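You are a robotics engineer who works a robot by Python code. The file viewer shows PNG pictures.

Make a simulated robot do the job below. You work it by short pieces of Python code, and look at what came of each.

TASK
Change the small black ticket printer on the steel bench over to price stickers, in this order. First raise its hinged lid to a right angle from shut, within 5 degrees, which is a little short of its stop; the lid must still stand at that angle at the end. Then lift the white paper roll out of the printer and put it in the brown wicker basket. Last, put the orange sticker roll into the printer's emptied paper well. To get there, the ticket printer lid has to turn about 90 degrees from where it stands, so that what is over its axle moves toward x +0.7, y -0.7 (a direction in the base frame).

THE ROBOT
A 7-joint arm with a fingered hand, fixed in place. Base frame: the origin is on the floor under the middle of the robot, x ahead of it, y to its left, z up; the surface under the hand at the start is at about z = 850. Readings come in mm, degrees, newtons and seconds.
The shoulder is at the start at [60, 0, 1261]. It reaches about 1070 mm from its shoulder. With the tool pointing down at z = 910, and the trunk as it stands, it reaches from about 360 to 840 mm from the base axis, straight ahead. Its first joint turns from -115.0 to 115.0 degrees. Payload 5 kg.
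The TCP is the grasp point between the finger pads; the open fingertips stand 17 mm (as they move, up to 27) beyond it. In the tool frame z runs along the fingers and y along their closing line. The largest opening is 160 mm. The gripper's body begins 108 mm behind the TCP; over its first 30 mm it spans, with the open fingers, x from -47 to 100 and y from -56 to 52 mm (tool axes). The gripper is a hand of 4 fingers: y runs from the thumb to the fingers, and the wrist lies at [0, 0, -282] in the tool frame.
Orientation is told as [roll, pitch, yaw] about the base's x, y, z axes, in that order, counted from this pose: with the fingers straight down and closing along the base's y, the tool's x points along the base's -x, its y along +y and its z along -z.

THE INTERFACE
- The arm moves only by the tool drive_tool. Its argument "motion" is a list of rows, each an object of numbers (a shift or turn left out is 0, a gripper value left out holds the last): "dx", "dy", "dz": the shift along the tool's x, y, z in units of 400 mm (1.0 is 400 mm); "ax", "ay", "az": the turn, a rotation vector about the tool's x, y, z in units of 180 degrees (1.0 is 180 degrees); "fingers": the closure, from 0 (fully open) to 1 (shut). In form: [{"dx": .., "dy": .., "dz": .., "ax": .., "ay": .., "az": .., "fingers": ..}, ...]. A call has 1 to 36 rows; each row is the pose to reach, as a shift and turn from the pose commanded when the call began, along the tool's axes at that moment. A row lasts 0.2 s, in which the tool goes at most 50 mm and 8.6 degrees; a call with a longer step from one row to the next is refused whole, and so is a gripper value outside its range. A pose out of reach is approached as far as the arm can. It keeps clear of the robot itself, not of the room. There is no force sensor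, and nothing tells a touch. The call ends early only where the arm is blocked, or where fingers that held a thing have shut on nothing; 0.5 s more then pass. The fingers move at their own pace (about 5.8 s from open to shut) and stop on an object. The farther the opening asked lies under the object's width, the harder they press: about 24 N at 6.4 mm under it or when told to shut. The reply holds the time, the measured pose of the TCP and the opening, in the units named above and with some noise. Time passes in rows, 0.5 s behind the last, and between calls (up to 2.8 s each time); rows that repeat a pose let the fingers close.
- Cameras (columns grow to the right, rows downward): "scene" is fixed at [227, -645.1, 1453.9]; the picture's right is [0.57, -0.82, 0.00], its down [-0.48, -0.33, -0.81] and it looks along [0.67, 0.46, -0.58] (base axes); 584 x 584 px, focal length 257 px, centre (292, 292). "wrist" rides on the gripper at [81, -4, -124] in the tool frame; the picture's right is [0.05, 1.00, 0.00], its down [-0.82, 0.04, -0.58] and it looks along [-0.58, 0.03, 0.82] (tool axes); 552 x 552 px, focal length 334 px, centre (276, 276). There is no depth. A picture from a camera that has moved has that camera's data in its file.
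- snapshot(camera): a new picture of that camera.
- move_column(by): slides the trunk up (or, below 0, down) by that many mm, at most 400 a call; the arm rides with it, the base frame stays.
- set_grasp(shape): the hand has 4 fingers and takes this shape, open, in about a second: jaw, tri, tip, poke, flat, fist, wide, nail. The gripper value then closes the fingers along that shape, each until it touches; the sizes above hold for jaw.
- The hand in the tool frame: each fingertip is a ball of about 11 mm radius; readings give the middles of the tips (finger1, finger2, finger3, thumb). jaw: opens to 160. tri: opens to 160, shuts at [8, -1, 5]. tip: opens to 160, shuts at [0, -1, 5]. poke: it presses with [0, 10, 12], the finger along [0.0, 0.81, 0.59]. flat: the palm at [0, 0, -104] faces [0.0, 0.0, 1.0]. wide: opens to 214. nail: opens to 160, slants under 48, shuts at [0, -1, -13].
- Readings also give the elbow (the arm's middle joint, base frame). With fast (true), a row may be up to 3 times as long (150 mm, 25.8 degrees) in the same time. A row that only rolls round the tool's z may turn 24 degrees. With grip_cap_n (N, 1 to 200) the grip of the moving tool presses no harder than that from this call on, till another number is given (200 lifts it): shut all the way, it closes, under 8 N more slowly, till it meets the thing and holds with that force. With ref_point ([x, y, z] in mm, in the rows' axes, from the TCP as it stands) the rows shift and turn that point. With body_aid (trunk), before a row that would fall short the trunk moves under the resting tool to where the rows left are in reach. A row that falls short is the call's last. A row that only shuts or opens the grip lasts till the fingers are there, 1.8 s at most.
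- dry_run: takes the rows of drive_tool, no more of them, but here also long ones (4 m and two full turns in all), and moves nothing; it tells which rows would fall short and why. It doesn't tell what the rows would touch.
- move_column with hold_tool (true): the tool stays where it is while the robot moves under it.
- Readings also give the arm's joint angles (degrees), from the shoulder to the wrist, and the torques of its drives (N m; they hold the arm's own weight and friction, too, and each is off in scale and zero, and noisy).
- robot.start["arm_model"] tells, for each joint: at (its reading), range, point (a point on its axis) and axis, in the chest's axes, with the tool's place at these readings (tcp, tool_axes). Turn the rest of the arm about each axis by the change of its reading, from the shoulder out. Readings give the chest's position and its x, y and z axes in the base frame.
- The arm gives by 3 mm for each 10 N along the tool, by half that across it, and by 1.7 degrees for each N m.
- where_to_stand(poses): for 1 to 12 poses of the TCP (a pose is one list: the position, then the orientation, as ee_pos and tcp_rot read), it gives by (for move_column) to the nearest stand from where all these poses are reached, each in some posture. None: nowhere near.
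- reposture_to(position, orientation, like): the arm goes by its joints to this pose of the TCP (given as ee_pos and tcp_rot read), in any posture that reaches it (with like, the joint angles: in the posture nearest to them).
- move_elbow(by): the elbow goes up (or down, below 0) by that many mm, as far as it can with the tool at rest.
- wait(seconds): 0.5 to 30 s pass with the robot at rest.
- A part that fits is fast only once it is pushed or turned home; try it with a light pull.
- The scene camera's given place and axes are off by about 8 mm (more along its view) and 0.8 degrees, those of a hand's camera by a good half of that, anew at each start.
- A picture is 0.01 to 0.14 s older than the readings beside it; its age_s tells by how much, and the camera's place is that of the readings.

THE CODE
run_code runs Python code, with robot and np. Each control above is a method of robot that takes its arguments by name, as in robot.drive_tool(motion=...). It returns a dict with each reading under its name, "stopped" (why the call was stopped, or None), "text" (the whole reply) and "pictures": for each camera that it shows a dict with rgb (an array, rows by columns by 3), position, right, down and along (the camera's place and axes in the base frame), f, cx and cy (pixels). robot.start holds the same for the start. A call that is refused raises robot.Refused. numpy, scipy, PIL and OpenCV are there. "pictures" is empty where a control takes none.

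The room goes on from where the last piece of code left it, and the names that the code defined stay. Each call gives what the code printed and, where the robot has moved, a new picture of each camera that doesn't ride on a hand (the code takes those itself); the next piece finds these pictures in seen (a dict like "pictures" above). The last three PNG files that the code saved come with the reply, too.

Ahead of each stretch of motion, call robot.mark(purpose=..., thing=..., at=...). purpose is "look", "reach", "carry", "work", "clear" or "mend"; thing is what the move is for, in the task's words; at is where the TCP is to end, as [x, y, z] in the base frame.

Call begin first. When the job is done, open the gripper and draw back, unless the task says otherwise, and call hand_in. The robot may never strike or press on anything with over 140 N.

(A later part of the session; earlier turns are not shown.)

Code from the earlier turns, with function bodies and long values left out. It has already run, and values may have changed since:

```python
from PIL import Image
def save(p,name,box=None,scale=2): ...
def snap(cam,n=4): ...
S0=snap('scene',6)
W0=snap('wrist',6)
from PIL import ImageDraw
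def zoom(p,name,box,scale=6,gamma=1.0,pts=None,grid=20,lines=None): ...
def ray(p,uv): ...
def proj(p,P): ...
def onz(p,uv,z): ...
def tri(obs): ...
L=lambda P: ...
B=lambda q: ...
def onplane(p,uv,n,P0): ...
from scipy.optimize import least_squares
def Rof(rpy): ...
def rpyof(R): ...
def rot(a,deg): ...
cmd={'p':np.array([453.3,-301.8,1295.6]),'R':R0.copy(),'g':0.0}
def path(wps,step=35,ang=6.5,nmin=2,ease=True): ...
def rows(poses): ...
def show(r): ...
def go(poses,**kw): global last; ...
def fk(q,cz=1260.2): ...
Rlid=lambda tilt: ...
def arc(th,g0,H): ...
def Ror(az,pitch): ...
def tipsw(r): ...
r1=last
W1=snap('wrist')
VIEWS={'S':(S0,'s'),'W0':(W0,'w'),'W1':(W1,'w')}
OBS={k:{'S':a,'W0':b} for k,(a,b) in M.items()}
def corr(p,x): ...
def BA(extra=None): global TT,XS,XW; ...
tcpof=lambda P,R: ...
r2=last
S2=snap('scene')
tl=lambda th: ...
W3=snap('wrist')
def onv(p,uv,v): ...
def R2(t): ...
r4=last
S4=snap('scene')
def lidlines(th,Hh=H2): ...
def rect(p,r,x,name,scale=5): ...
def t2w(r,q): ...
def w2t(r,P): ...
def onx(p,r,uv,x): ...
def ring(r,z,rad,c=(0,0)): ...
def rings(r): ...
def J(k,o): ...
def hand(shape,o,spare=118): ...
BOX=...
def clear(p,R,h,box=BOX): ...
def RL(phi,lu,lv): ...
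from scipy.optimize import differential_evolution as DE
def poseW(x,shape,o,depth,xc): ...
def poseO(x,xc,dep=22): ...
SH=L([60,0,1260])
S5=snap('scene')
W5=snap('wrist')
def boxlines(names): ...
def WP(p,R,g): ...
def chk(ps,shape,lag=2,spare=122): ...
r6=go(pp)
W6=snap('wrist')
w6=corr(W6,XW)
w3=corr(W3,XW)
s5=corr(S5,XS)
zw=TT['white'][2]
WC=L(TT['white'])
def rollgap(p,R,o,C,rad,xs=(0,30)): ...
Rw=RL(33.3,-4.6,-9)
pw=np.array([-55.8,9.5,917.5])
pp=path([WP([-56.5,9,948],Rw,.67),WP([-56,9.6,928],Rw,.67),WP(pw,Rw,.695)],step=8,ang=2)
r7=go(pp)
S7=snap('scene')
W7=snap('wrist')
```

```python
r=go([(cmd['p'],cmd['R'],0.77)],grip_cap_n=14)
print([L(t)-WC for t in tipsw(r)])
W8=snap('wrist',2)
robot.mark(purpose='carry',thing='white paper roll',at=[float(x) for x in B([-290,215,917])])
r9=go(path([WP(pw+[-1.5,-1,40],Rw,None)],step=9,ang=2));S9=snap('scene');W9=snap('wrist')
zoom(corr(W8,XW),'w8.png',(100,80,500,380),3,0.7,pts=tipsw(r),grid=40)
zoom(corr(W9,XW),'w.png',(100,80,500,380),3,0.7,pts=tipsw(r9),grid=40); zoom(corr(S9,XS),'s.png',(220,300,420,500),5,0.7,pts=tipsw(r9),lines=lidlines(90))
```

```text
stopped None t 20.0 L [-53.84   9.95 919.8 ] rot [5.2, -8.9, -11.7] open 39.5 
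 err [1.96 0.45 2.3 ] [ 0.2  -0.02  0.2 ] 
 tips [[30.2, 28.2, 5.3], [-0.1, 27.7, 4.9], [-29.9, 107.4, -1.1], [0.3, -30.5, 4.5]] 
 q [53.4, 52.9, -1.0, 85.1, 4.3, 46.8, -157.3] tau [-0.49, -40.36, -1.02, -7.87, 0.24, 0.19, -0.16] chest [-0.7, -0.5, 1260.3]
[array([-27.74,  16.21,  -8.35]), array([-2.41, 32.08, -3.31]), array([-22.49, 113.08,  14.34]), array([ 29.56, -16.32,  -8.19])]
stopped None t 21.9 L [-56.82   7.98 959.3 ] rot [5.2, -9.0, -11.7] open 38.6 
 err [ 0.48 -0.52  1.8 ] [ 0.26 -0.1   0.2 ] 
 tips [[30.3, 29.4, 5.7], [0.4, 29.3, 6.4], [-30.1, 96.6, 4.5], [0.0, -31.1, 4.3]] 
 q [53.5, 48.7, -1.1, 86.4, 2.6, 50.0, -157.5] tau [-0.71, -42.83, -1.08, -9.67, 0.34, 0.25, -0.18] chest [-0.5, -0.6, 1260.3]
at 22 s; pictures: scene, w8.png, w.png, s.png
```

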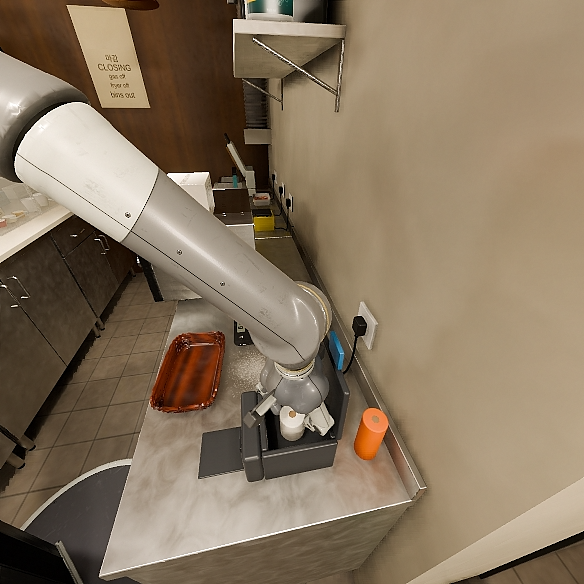

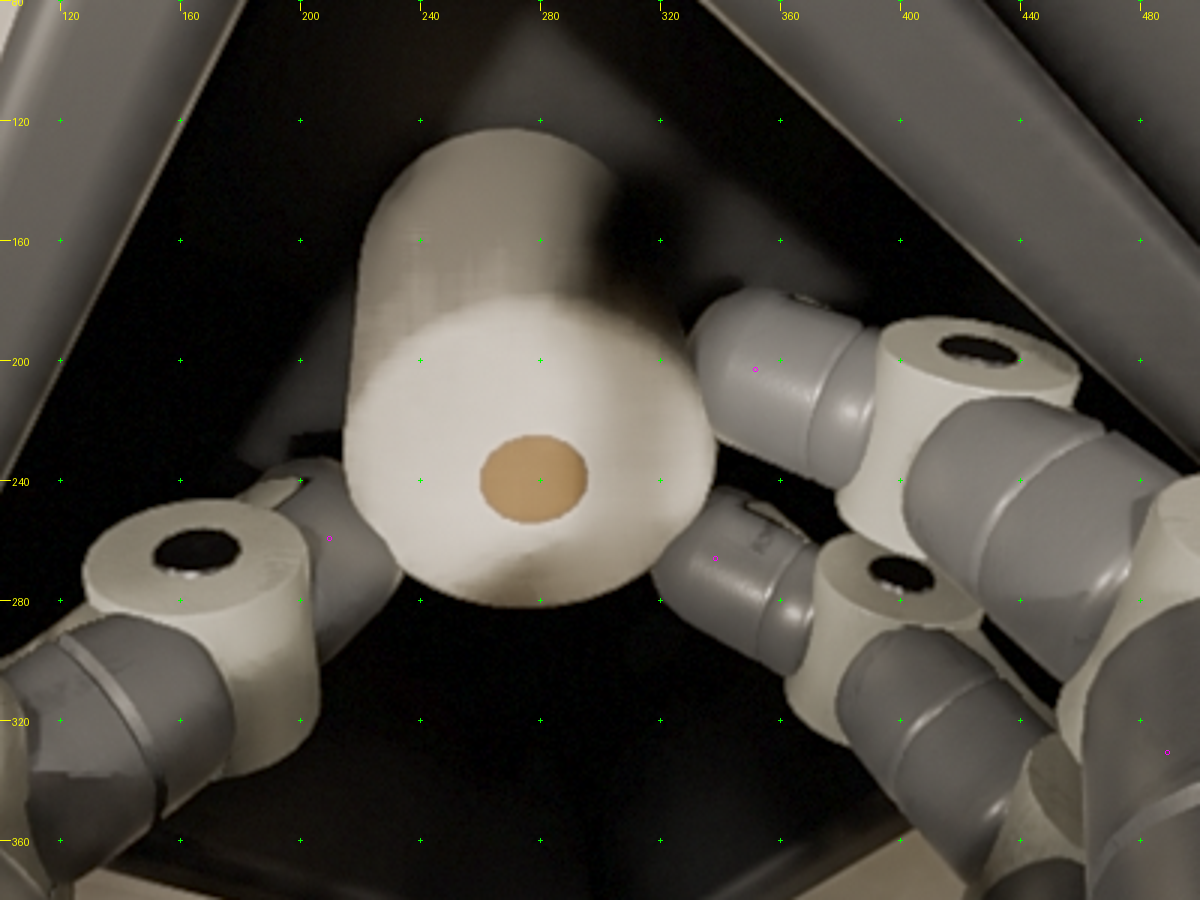

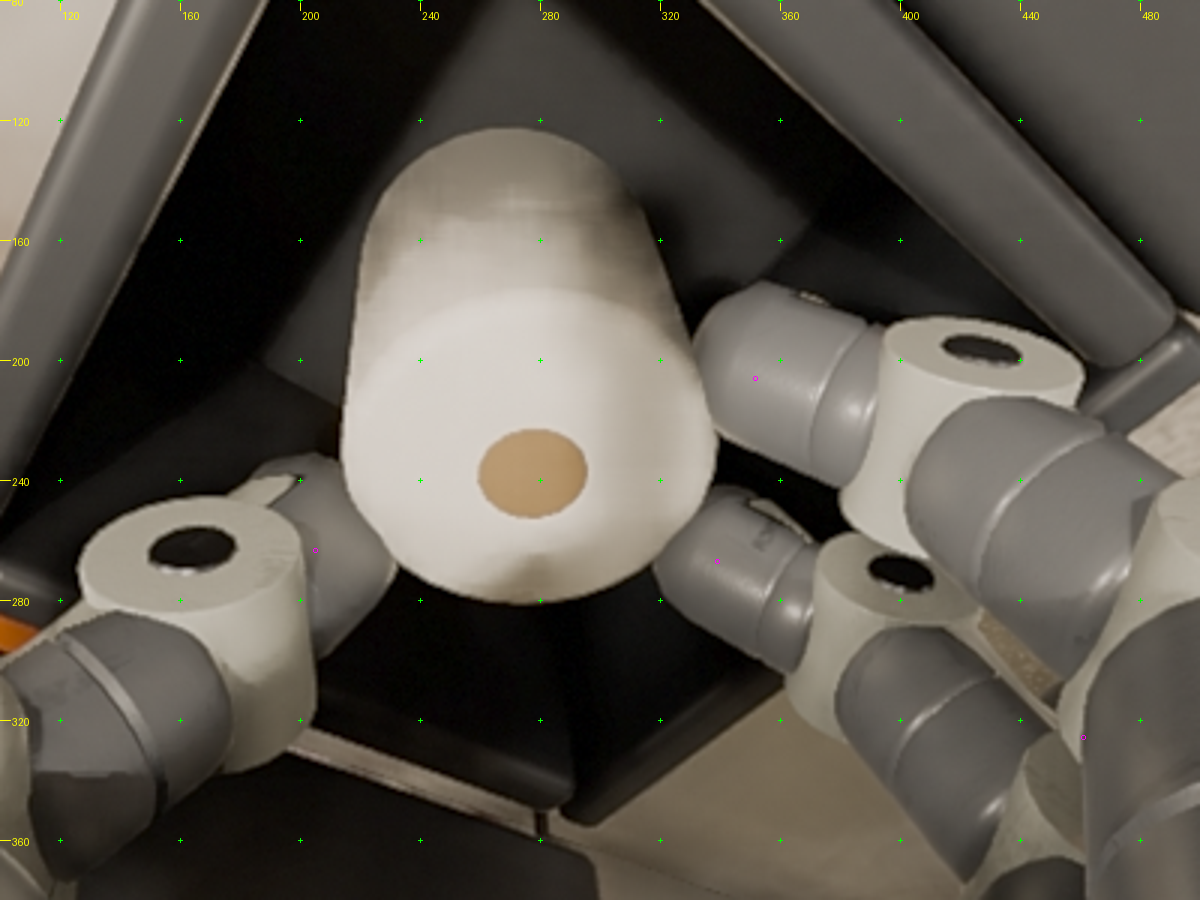

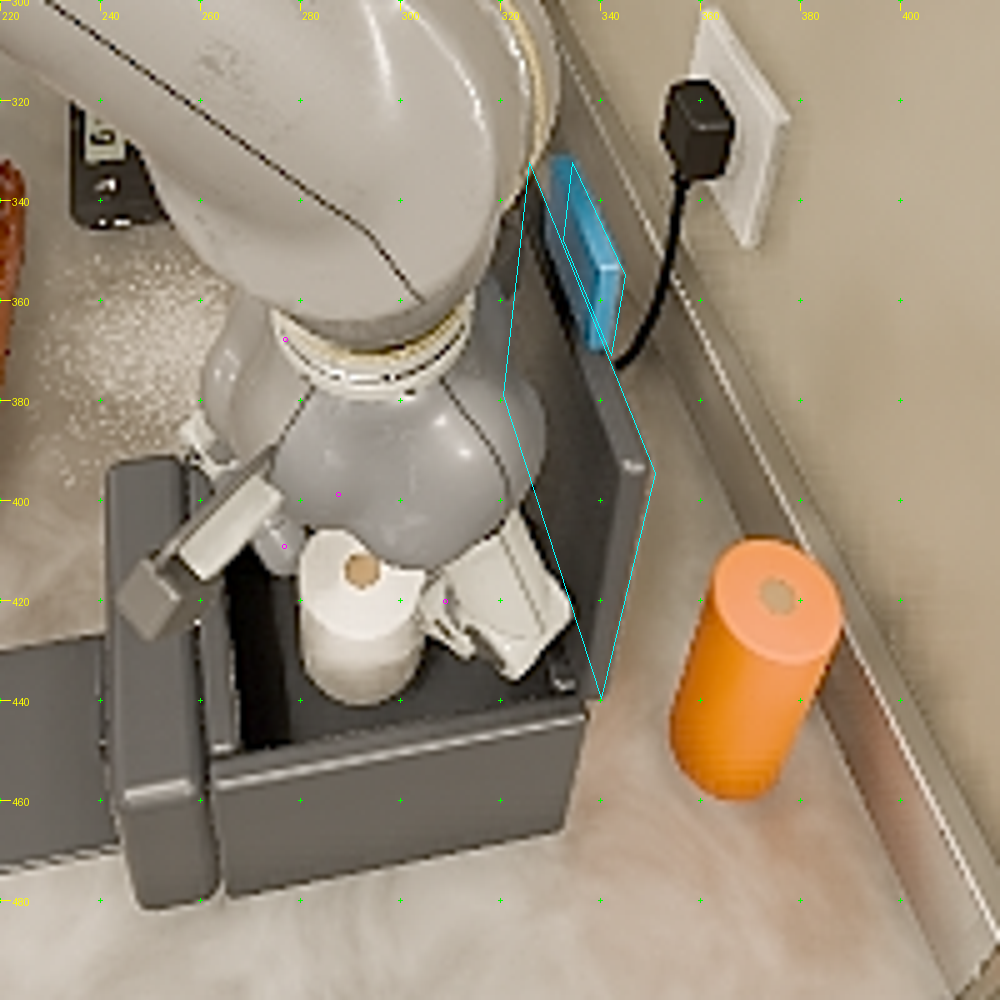

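```python
Rb=rot([0,0,1],0)@Rw
pp=path([WP([-66,10,1025],Rw,None),WP([-130,70,1050],Rw,None),WP([-262,195,1010],Rb,None),WP([-284,215,945],Rb,None)],step=30,ang=5)
d=robot.dry_run(motion=rows(pp));print(d['text'],len(pp)); 
for p,_,_ in pp: print(L(p))
if 'every row' in d['text']:
    robot.mark(purpose='carry',thing='white paper roll',at=[float(x) for x in B([-284,215,914])])
    r10=go(pp);S10=snap('scene');W10=snap('wrist')
    zoom(corr(W10,XW),'w.png',(0,0,552,552),2,0.7,pts=tipsw(r10),grid=40); zoom(corr(S10,XS),'s.png',(100,280,300,450),5,0.7,pts=tipsw(r10))
```

```text
every row is in reach
fingertips at the last pose, as now bent (base frame): [[434.0, -146.0, 937.0], [463.0, -153.0, 942.0], [504.0, -94.0, 954.0], [450.0, -213.0, 938.0]] 16
[-58.06   8.   970.06]
[-60.36   7.8  994.79]
[ -64.72    9.3  1020.82]
[ -74.47   17.21 1034.16]
[ -96.77   38.25 1044.2 ]
[-122.32   62.72 1049.58]
[-144.32   83.53 1049.47]
[-167.66  105.66 1046.76]
[-191.63  128.47 1041.92]
[-214.87  150.57 1035.18]
[-235.95  170.57 1026.73]
[-253.51  187.1  1016.8 ]
[-266.42  199.07 1004.24]
[-276.44  208.24  978.64]
[-281.91  213.16  955.91]
[-284.  215.  945.]
stopped None t 25.5 L [-283.54  214.08  947.9 ] rot [5.1, -8.7, -11.8] open 39.7 
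 err [ 0.46 -0.92  2.9 ] [0.01 0.1  0.09] 
 tips [[29.8, 29.2, 5.6], [-0.6, 29.2, 5.1], [-29.7, 94.9, 4.6], [-0.3, -30.8, 3.9]] 
 q [34.7, 29.5, 5.6, 129.7, 14.7, 17.4, -131.2] tau [0.16, -29.97, -0.13, -6.66, 0.28, -0.07, -0.23] chest [-0.2, -0.3, 1260.6]
at 26 s; pictures: scene, w.png, s.png
```

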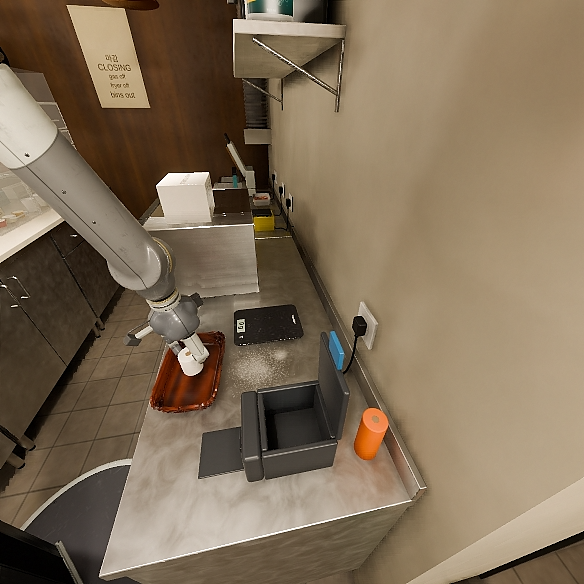

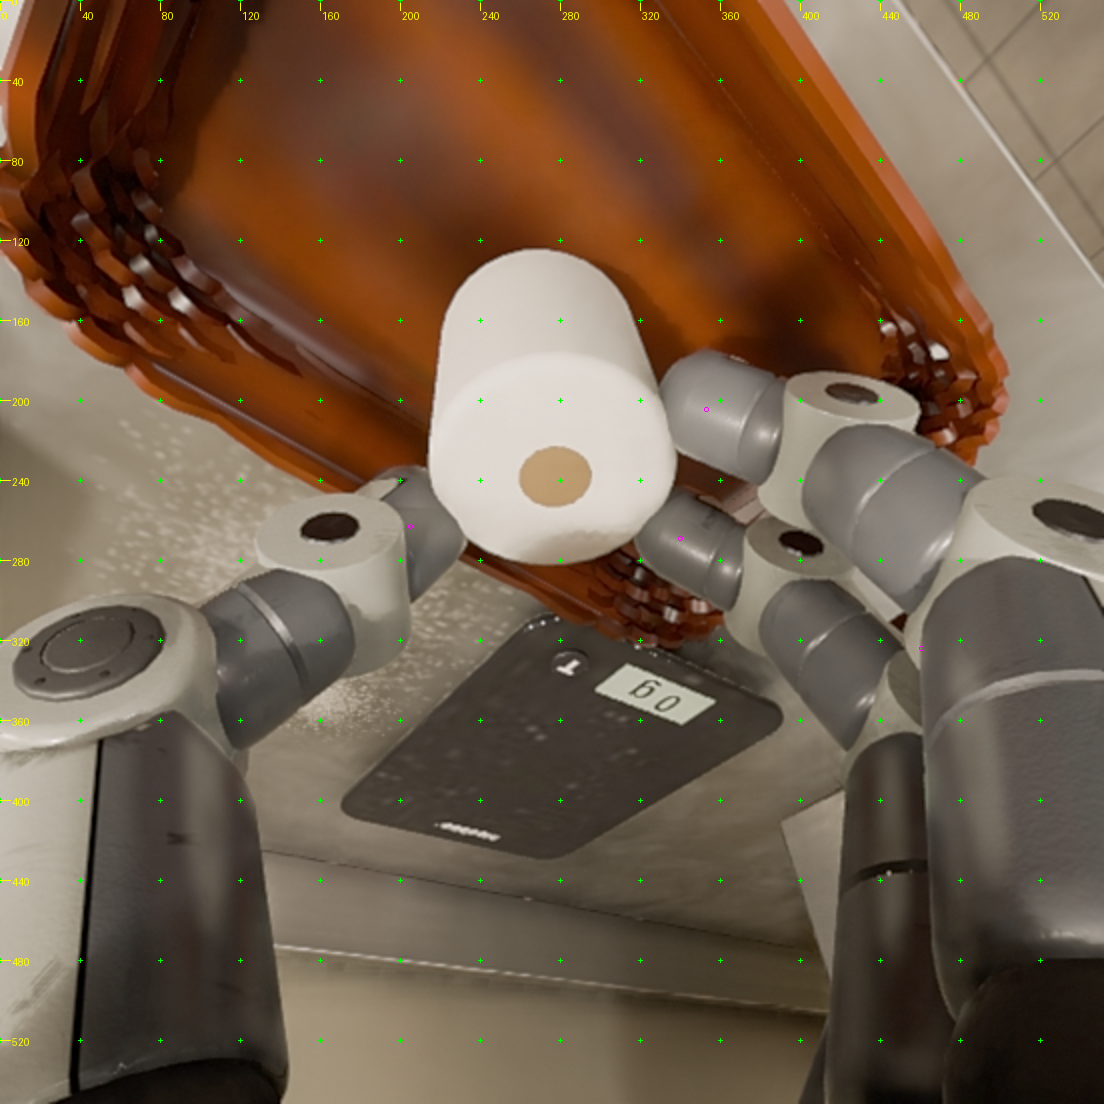

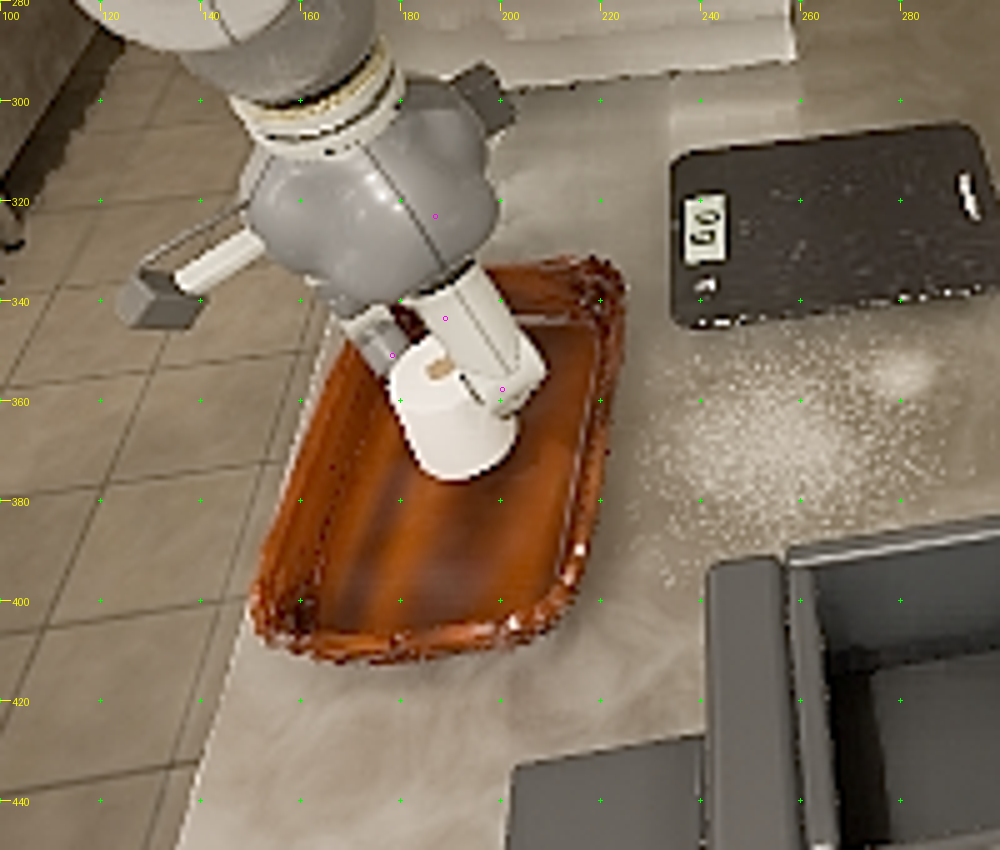

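```python
robot.mark(purpose='carry',thing='white paper roll',at=[float(x) for x in B([-284,215,908])])
r11=go(path([WP([-284,215,908],Rb,None)],step=10));S11=snap('scene');W11=snap('wrist')
zoom(corr(W11,XW),'w.png',(0,0,552,552),2,0.7,pts=tipsw(r11),grid=40); zoom(corr(S11,XS),'s.png',(100,280,300,450),5,0.7,pts=tipsw(r11))
```

```text
stopped None t 27.1 L [-283.25  216.06  911.4 ] rot [5.2, -8.7, -11.6] open 39.8 
 err [0.75 1.06 3.4 ] [0.09 0.15 0.3 ] 
 tips [[29.8, 29.2, 5.6], [-0.6, 29.2, 5.1], [-29.7, 94.9, 4.6], [0.1, -30.9, 2.7]] 
 q [36.6, 35.2, 7.6, 128.7, 16.0, 11.9, -130.8] tau [-0.54, -26.17, -0.89, -5.63, -0.05, -0.11, -0.18] chest [-0.8, 1.1, 1260.7]
at 27 s; pictures: scene, w.png, s.png
```

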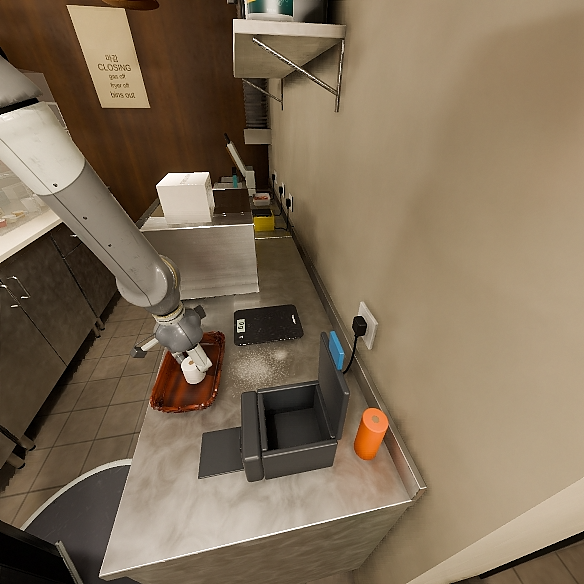

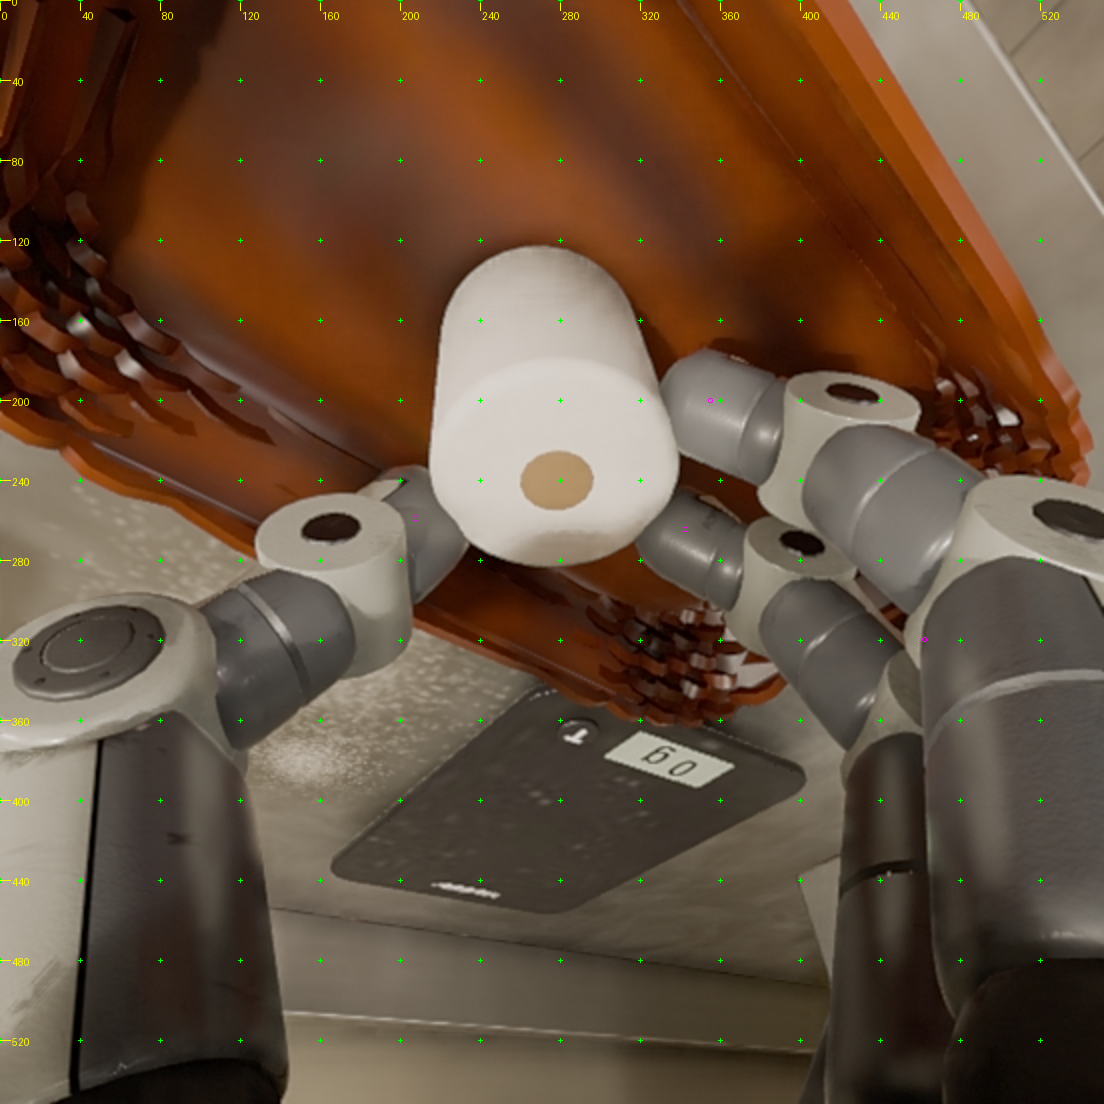

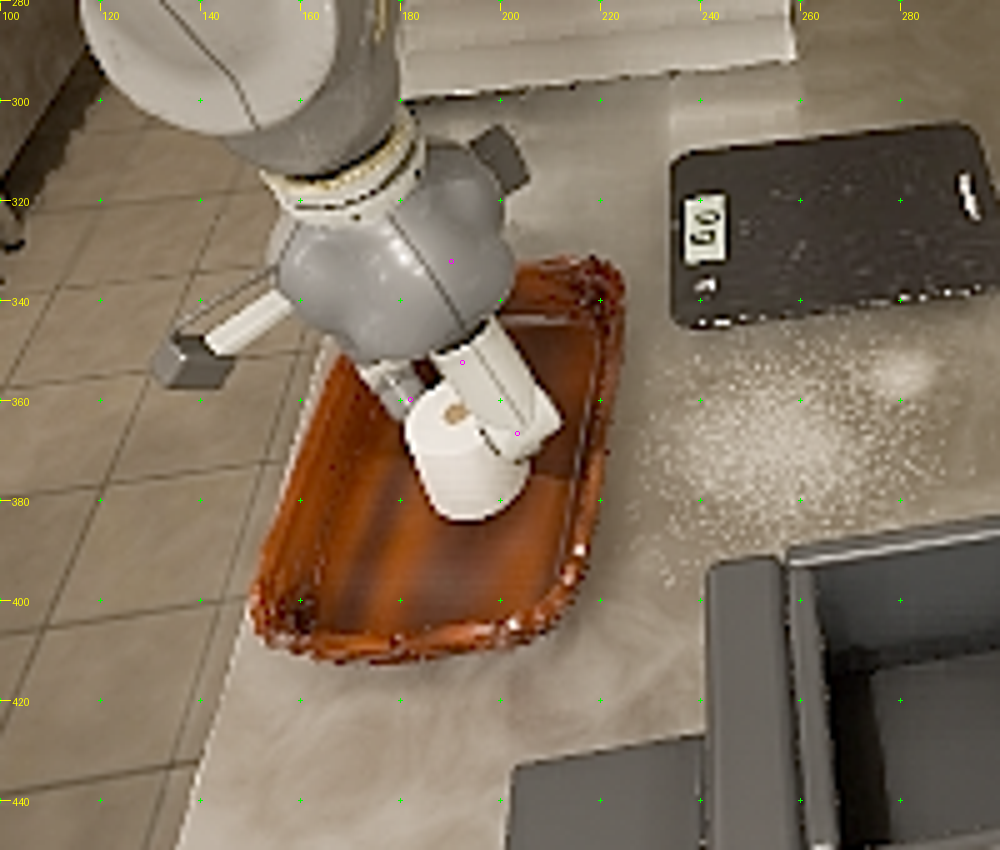

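```python
OC=L(TT['orange']);print(OC)
s11=corr(S11,XS);w0=corr(W0,XW);w1=corr(W1,XW)
print('splash top',L(tri([(s11,(426.5,487.5)),(w1,(169,283.5))])[0]),'foot',L(onz(s11,(411.5,500.5),850)),L(onz(s11,(352,375),850)))
BOX['splash']=([125,-152,850],[143,900,915]);BOX['wall']=([141,-600,0],[300,900,2500]);BOX['tab']=([0,-24,1100],[10,27,1144]);BOX['lid']=([-3.5,-66,953],[10,68,1102])
def poseC(x,C,dep,xc=14,o=42):
    R=RL(*x[:3]) if len(x)==3 and np.ndim(x)==1 else x
    tips=[np.r_[0,J('tt',o)],np.r_[0,J('ft',o)],np.r_[30,J('ft',o)]]
    p=C-R@np.array([xc,-1.5,4.7]); p[2]=C[2]-dep-max((R@t)[2] for t in tips); return p,R
reach=lambda p,R:np.linalg.norm(p-282*R[:,2]-SH)
ho=hand('tri',64,121);hc=hand('tri',52,115)
WELL=np.array([-66.2,1.5,863+119.])
pin=np.array([30,64,2.]);pin/=np.linalg.norm(pin)
for mt,mr in ((6,765),(9,765),(12,765),(9,772)):
    def cost(x):
        p,R=poseC(x,OC,16);c=min(v[0] for v in clear(p,R,ho).values())
        return -c+max(0,reach(p,R)-mr)*2+5*max(0,abs(np.degrees(np.arcsin((R@pin)[2])))-mt)
    s=DE(cost,[(-40,60),(-25,5),(-25,5)],seed=1,maxiter=40,popsize=12,polish=False)
    p,R=poseC(s.x,OC,16);print(mt,s.x,p,reach(p,R),{k:v for k,v in clear(p,R,ho).items() if v[0]<25},rollgap(p,R,64,OC,24))
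    for yaw in (-10,0,10,20,30):
        p2,R2_=poseC(rot([0,0,1],yaw)@R,WELL,16);print('   ',yaw,p2,{k:v for k,v in clear(p2,R2_,hc).items() if v[0]<16})
```

```text
[ 81.28 -47.04 970.31]
splash top [ 141.66 -149.07  906.82] foot [ 130.87 -147.52  850.  ] [123.52 136.64 850.  ]
6 [  5.3   -9.25 -14.26] [ 94.1  -45.77 953.21] 764.9926256024233 {'lid': (5.96, 'box'), 'tab': (16.69, 'box'), 'wall': (17.34, 'body'), 'splash': (23.62, 'td')} [(10.7, -30.9), (8.0, -13.6), (9.7, -19.0)]
    -10 [-53.35   0.53 964.9 ] {'wallN': (5.5, 'td'), 'wallF': (11.3, 'f30tip'), 'lid': (14.42, 'f-30m')}
    0 [-53.38   2.77 964.9 ] {'wallN': (7.55, 'td'), 'wallF': (13.88, 'f30tip')}
    10 [-53.8    4.98 964.9 ] {'wallN': (10.64, 'td'), 'wallF': (13.94, 'f0tip'), 'lid': (10.93, 'body')}
    20 [-54.59   7.08 964.9 ] {'wallN': (14.67, 'td'), 'wallF': (13.91, 'f0tip'), 'lid': (2.17, 'body'), 'tab': (13.53, 'body')}
    30 [-55.73   9.01 964.9 ] {'wallF': (14.79, 'f0tip'), 'wallFront': (14.53, 'f30tip'), 'wallRear': (12.7, 'td'), 'lid': (-5.69, 'body'), 'tab': (4.22, 'body')}
9 [  0.99 -10.1  -16.85] [ 94.18 -47.09 951.46] 764.9033398975201 {'lid': (6.84, 'cam'), 'tab': (20.9, 'box'), 'wall': (13.32, 'f-30tip'), 'splash': (23.21, 'td')} [(10.3, -35.2), (7.3, -13.0), (9.3, -18.3)]
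    -10 [-53.5   -0.79 963.15] {'wallN': (3.0, 'td'), 'wallF': (11.0, 'f30tip'), 'lid': (7.93, 'f-30m')}
    0 [-53.3    1.45 963.15] {'wallN': (4.44, 'td'), 'wallF': (13.16, 'f30tip')}
    10 [-53.49   3.69 963.15] {'wallN': (6.98, 'td'), 'wallF': (14.84, 'f0tip'), 'lid': (12.94, 'body')}
    20 [-54.06   5.87 963.15] {'wallN': (10.49, 'td'), 'wallF': (14.43, 'f0tip'), 'lid': (2.66, 'body')}
    30 [-55.01   7.91 963.15] {'wallN': (15.04, 'td'), 'wallF': (14.9, 'f0tip'), 'wallRear': (13.98, 'td'), 'lid': (-6.74, 'body'), 'tab': (8.43, 'body')}
12 [ -2.12 -10.73 -18.75] [ 94.19 -48.04 950.18] 764.9935098070082 {'lid': (7.54, 'cam'), 'tab': (24.26, 'box'), 'wall': (7.54, 'f-30tip'), 'splash': (23.38, 'td')} [(9.9, -38.3), (6.8, -12.6), (9.0, -17.7)]
    -10 [-53.66  -1.72 961.87] {'wallN': (1.23, 'td'), 'wallF': (11.04, 'f30tip'), 'lid': (2.92, 'f-30m')}
    0 [-53.29   0.5  961.87] {'wallN': (2.14, 'td'), 'wallF': (12.89, 'f30tip')}
    10 [-53.31   2.76 961.87] {'wallN': (4.27, 'td'), 'wallF': (15.64, 'f0tip'), 'lid': (14.5, 'body')}
    20 [-53.72   4.98 961.87] {'wallN': (7.39, 'td'), 'wallF': (14.95, 'f0tip'), 'lid': (3.15, 'body')}
    30 [-54.52   7.09 961.87] {'wallN': (11.69, 'td'), 'wallF': (15.14, 'f0tip'), 'wallRear': (15.06, 'td'), 'lid': (-7.34, 'body'), 'tab': (11.69, 'body')}
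9 [  3.6  -8.5 -16.7] [ 94.27 -46.41 951.76] 772.0001117880535 {'lid': (8.97, 'box'), 'tab': (22.41, 'box'), 'wall': (14.85, 'box'), 'splash': (22.13, 'td')} [(10.3, -34.5), (7.5, -13.1), (9.3, -18.0)]
    -10 [-53.3   -0.13 963.44] {'wallN': (3.65, 'td'), 'wallF': (11.62, 'f30tip'), 'lid': (10.76, 'f-30m')}
    0 [-53.21   2.13 963.44] {'wallN': (5.39, 'td'), 'wallF': (14.02, 'f30tip')}
    10 [-53.52   4.38 963.44] {'wallN': (8.29, 'td'), 'wallF': (14.5, 'f0tip'), 'lid': (8.54, 'body')}
    20 [-54.21   6.54 963.44] {'wallN': (12.08, 'td'), 'wallF': (14.31, 'f0tip'), 'lid': (-1.22, 'body'), 'tab': (13.39, 'body')}
    30 [-55.27   8.54 963.44] {'wallF': (15.01, 'f0tip'), 'wallFront': (15.46, 'f30tip'), 'wallRear': (12.82, 'td'), 'lid': (-9.99, 'body'), 'tab': (3.66, 'body')}
at 27 s; pictures: none, as the robot has not moved
```

```python
sc=corr(S0,XS)
ob=[(r2,(201,372)),(r1,(169,357)),(r10,(197,299)),(r11,(200,311)),(r4,(382,260)),(robot.start,(205,115))]
s=least_squares(lambda x:np.concatenate([proj(sc,t2w(r,x))-uv for r,uv in ob]),[-45,40,-120]);print(s.x,s.fun)
def drawhand(p,r,h,name,box,scale):
    a=(255*(np.clip(p['rgb'],0,255)/255)**.7).astype(np.uint8);im=Image.fromarray(a).crop(box);im=im.resize((im.width*scale,im.height*scale),Image.BICUBIC);d=ImageDraw.Draw(im)
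    for P,rr,n in zip(*h):
        if n in('box','body','cam','brk','wrist','w1'):
            Q=t2w(r,P);uv=(proj(p,Q)-box[:2])*scale;k=rr*p['f']/((Q-p['position'])@p['along'])*scale;d.ellipse([uv[0]-k,uv[1]-k,uv[0]+k,uv[1]+k],outline=(0,255,255))
    im.save(name)
drawhand(corr(S2,XS),r2,ho,'a.png',(110,330,270,460),6);drawhand(corr(S4,XS),r4,ho,'b.png',(250,210,410,340),6);drawhand(corr(S10,XS),r10,ho,'c.png',(90,230,250,370),6)
```

```text
[ -58.23    0.89 -142.14] [-0.75 -0.64 -0.12  0.57 -0.09 -0.07  0.48 -0.11 -0.02 -0.64  0.3   0.92]
at 27 s; pictures: a.png, b.png, c.png
```

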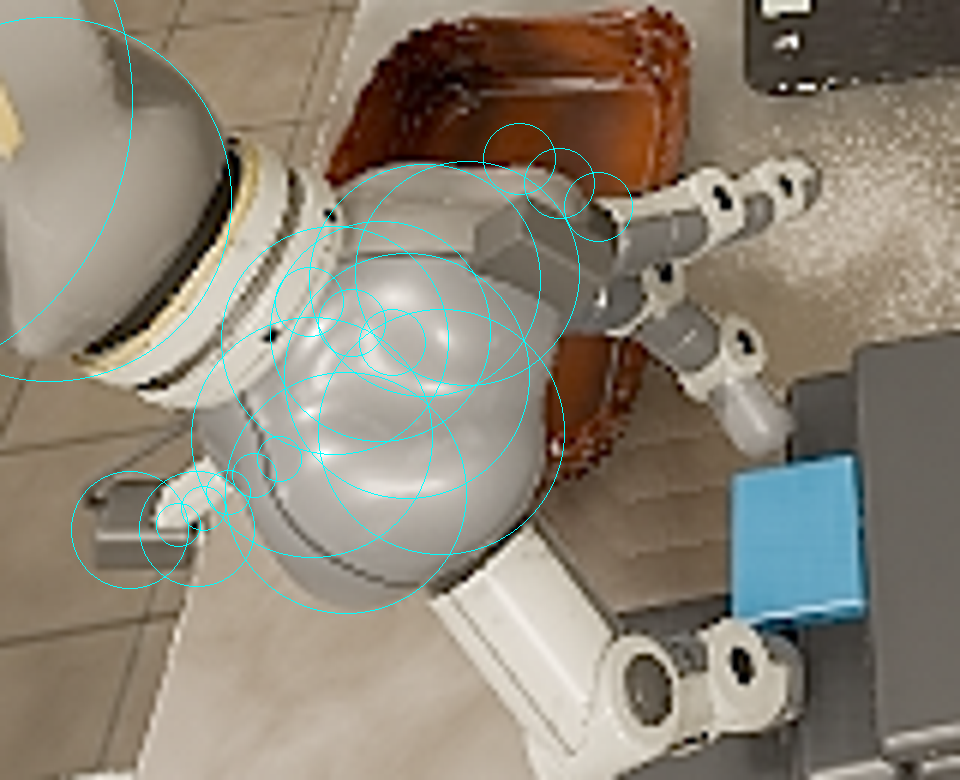

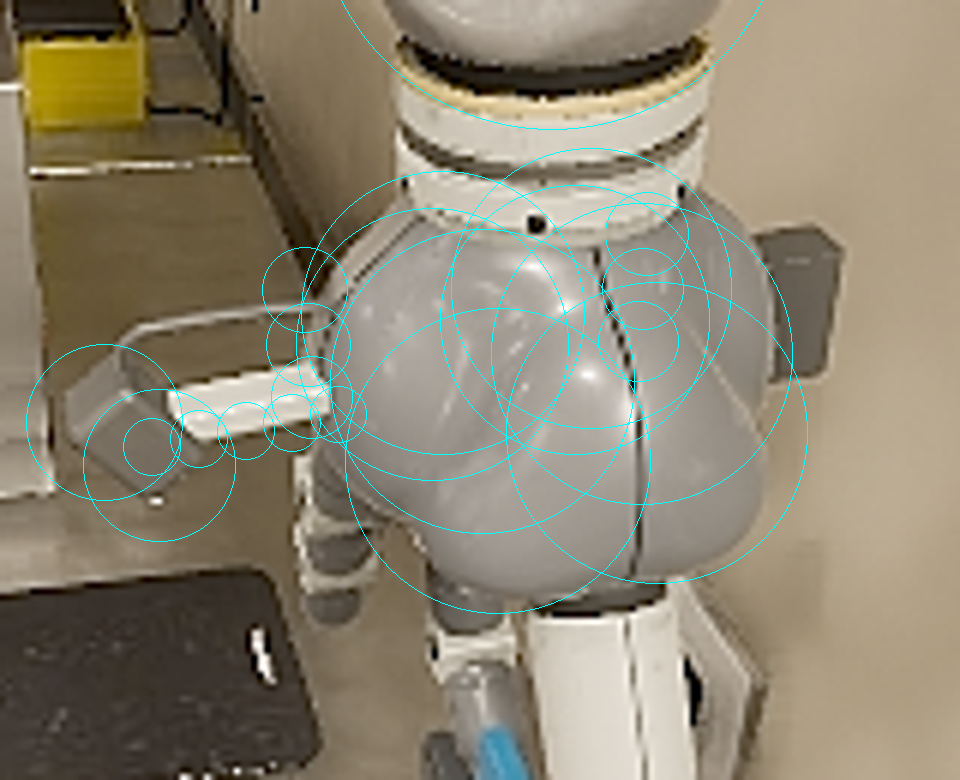

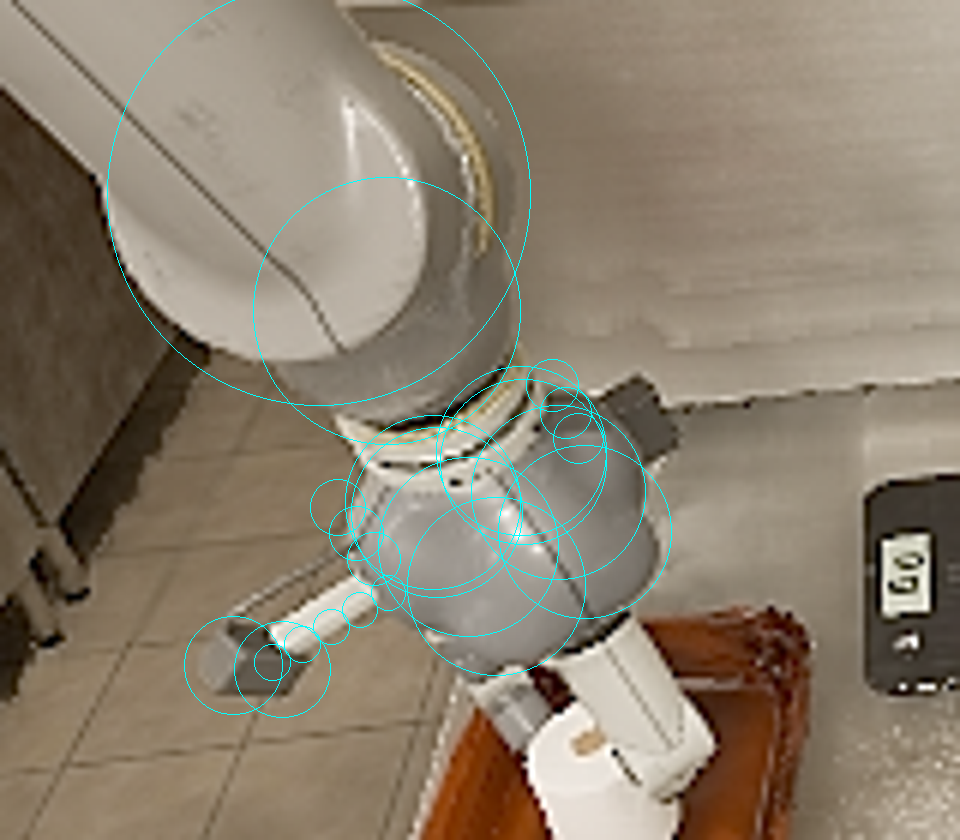

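```python
hand0=hand
def hand(shape,o,spare=118):
    P,Rr,N=hand0(shape,o,spare);m=N!='box'
    ex=[((-58,0,z),12,'box') for z in(-130,-142,-154)]+[((x,36,z),13,'palm') for x in(-35,35) for z in(-115,-128,-141)]
    return np.r_[P[m],[e[0] for e in ex]],np.r_[Rr[m],[e[1] for e in ex]],np.r_[N[m],[e[2] for e in ex]]
ho=hand('tri',64,121);hc=hand('tri',52,115)
for shape,xc in (('tri',14),('tri',8),('tip',0)):
  hh=hand(shape,64,121)
  for mt,mr in ((6,770),(10,770)):
    pn=pin if shape=='tri' else np.array([0,1,0.03])
    def cost(x):
        p,R=poseC(x,OC,16,xc);c=min(v[0] for v in clear(p,R,hh).values())
        return -c+max(0,reach(p,R)-mr)*2+5*max(0,abs(np.degrees(np.arcsin((R@pn)[2])))-mt)
    s=DE(cost,[(-40,60),(-25,5),(-25,5)],seed=1,maxiter=40,popsize=12,polish=False)
    p,R=poseC(s.x,OC,16,xc);print(shape,xc,mt,s.x,p,reach(p,R),{k:v for k,v in clear(p,R,hh).items() if v[0]<25},rollgap(p,R,64,OC,24))
    for yaw in (-20,-10,0):
        p2,R2_=poseC(rot([0,0,1],yaw)@R,WELL,16,xc);print('   ',yaw,p2,{k:v for k,v in clear(p2,R2_,hand(shape,55,115)).items() if v[0]<14})
```

```text
tri 14 6 [  2.08 -12.06 -14.77] [ 93.88 -46.67 952.67] 752.7506359855479 {'lid': (5.33, 'cam'), 'tab': (19.66, 'palm'), 'wall': (5.33, 'box'), 'splash': (24.48, 'td')} [(10.7, -32.2), (7.7, -13.4), (9.7, -19.9)]
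    -20 [-54.23  -2.46 964.36] {'wallN': (2.65, 'td'), 'wallF': (7.97, 'f30tip'), 'lid': (-3.17, 'f-30m')}
    -10 [-53.72  -0.32 964.36] {'wallN': (3.12, 'td'), 'wallF': (9.13, 'f30tip'), 'lid': (11.9, 'f-30m')}
    0 [-53.59   1.88 964.36] {'wallN': (4.8, 'td'), 'wallF': (11.37, 'f30tip'), 'lid': (8.31, 'box'), 'tab': (12.7, 'box')}
tri 14 10 [ -2.81 -12.75 -17.84] [ 93.94 -48.18 950.52] 754.3599174240295 {'lid': (6.66, 'palm'), 'wall': (6.67, 'box'), 'splash': (24.23, 'td')} [(10.1, -37.4), (6.8, -12.7), (9.2, -18.8)]
    -20 [-54.69  -3.9  962.21] {'wallN': (0.59, 'td'), 'wallF': (8.61, 'f30tip'), 'lid': (-10.55, 'f-30d')}
    -10 [-53.93  -1.82 962.21] {'wallN': (0.31, 'td'), 'wallF': (9.3, 'f30tip'), 'lid': (3.73, 'f-30m')}
    0 [-53.54   0.36 962.21] {'wallN': (1.24, 'td'), 'wallF': (11.04, 'f30tip'), 'lid': (9.65, 'box')}
tri 8 6 [  2.79  -9.6  -13.71] [ 88.27 -46.48 953.28] 757.2135369100732 {'lid': (5.11, 'palm'), 'tab': (16.89, 'palm'), 'wall': (5.12, 'box')} [(9.1, -30.8), (6.7, -13.6), (12.3, -18.9)]
    -20 [-59.43  -0.36 964.97] {'wallN': (4.97, 'td'), 'wallF': (7.03, 'f30tip'), 'lid': (1.58, 'f-30m')}
    -10 [-59.21   0.84 964.97] {'wallN': (4.66, 'td'), 'wallF': (9.01, 'f30tip'), 'lid': (13.7, 'box')}
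    0 [-59.21   2.07 964.97] {'wallN': (5.5, 'td'), 'wallF': (12.15, 'f30tip'), 'lid': (8.1, 'box'), 'tab': (11.79, 'box')}
tri 8 10 [29.8  -5.07 -5.  ] [ 87.01 -42.22 958.87] 767.1720407777219 {'lid': (3.44, 'palm'), 'tab': (10.69, 'palm'), 'wall': (3.44, 'box')} [(9.7, -16.4), (7.8, -16.2), (12.4, -19.8)]
    -20 [-59.16   4.07 970.56] {'wallN': (12.66, 'td'), 'wallF': (12.23, 'f0tip'), 'lid': (2.29, 'box'), 'tab': (5.05, 'box')}
    -10 [-59.71   5.25 970.56] {'wallF': (12.49, 'f0tip'), 'lid': (3.92, 'box'), 'tab': (6.76, 'box')}
    0 [-60.46   6.32 970.56] {'wallF': (13.69, 'f0tip'), 'wallFront': (11.43, 'f30tip'), 'lid': (6.96, 'box'), 'tab': (9.92, 'box')}
tip 0 6 [ 9.6  -5.41 -8.74] [ 80.58 -46.29 956.23] 763.6137901463374 {'lid': (3.77, 'cam'), 'tab': (9.33, 'palm'), 'wall': (3.77, 'box')} [(8.8, -23.7), (6.9, -14.6), (16.7, -18.2)]
    -20 [-66.6    2.45 967.92] {'wallN': (8.37, 'td'), 'lid': (12.77, 'box')}
    -10 [-66.76   2.36 967.92] {'wallN': (7.8, 'td'), 'wallF': (13.7, 'f0tip'), 'lid': (9.13, 'box'), 'tab': (12.62, 'box')}
    0 [-66.9    2.25 967.92] {'wallN': (8.34, 'td'), 'lid': (6.76, 'box'), 'tab': (10.25, 'box')}
tip 0 10 [  3.98  -6.23 -12.19] [ 80.65 -46.57 954.1 ] 763.7368790108341 {'lid': (4.89, 'palm'), 'tab': (13.84, 'palm'), 'wall': (4.87, 'box')} [(8.3, -28.9), (6.5, -13.9), (16.6, -17.6)]
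    -20 [-66.63   2.16 965.79] {'wallN': (7.64, 'td'), 'lid': (8.36, 'f-30m')}
    -10 [-66.73   2.08 965.79] {'wallN': (6.35, 'td'), 'lid': (12.6, 'box')}
    0 [-66.83   1.97 965.79] {'wallN': (6.21, 'td'), 'lid': (7.85, 'box'), 'tab': (11.36, 'box')}
at 27 s; pictures: none, as the robot has not moved
```

```python
for shape,xc in (('tri',14),('jaw',0)):
  hh=hand(shape,62,121)
  for rng in ((-30,20),(20,100),(-120,-30)):
    pn=pin if shape=='tri' else np.array([0,1,0.03])
    def cost(x):
        p,R=poseC(x,OC,10,xc);c=min(v[0] for v in clear(p,R,hh).values())
        return -c+max(0,reach(p,R)-768)*2+5*max(0,abs(np.degrees(np.arcsin((R@pn)[2])))-8)
    s=DE(cost,[rng,(-45,5),(-50,5)],seed=1,maxiter=40,popsize=12,polish=False)
    p,R=poseC(s.x,OC,10,xc);print(shape,xc,s.x,p,reach(p,R),{k:v for k,v in clear(p,R,hh).items() if v[0]<25},rollgap(p,R,62,OC,24))
w3=corr(W3,XW);w5=corr(W5,XW);w6=corr(W6,XW)
zoom(w3,'a.png',(300,220,552,420),5,.8,lines=[(B([141,-150,907]),B([141,400,907])),(B([126,-150,907]),B([126,400,907])),(B([126,-150,851]),B([126,400,851]))])
zoom(w0,'b.png',(0,90,260,350),4,.8,lines=[(B([141,-150,907]),B([141,400,907])),(B([126,-150,907]),B([126,400,907])),(B([126,-150,851]),B([126,400,851]))])
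zoom(s11,'c.png',(320,280,450,520),5,.8,lines=[(B([141,-150,907]),B([141,400,907])),(B([126,-150,907]),B([126,400,907])),(B([126,-150,851]),B([126,400,851]))])
```

```text
tri 14 [ -0.5  -12.43 -16.36] [ 93.92 -47.46 957.55] 753.1133229179954 {'lid': (5.99, 'palm'), 'tab': (20.85, 'palm'), 'wall': (6.03, 'box')} [(9.5, -28.6), (6.4, -7.3), (8.6, -13.6)]
tri 14 [34.27 -6.25 -1.82] [ 91.41 -38.09 962.58] 762.5349714630086 {'lid': (4.14, 'f30p'), 'tab': (6.26, 'palm'), 'wall': (4.15, 'box')} [(10.0, -9.7), (8.5, -15.1), (9.0, -18.4)]
tri 14 [-30.04 -28.94  -7.24] [ 90.45 -53.68 955.21] 668.2163346338834 {'lid': (-28.24, 'body'), 'tab': (3.15, 'body'), 'wall': (-28.24, 'f-30tip')} [(9.3, -33.5), (4.6, -6.6), (8.6, -17.3)]
jaw 0 [  6.76  -5.83 -10.43] [ 80.61 -46.43 961.19] 763.3167291813231 {'lid': (4.28, 'palm'), 'tab': (10.85, 'palm'), 'wall': (4.28, 'box')} [(7.5, -20.0), (5.8, -8.4), (15.9, -12.0)]
jaw 0 [23.29 -3.33 -2.98] [ 80.41 -45.91 964.66] 767.8794098987843 {'lid': (2.98, 'palm'), 'tab': (5.77, 'palm'), 'wall': (2.98, 'box')} [(8.0, -10.3), (6.2, -10.7), (15.9, -12.9)]
jaw 0 [-30.03 -10.09  -5.09] [ 81.18 -46.17 961.31] 738.200182946057 {'lid': (-9.47, 'brk'), 'tab': (8.7, 'brk'), 'wall': (1.04, 'f-30m')} [(7.6, -19.7), (5.8, -8.4), (15.9, -11.6)]
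at 27 s; pictures: a.png, b.png, c.png
```

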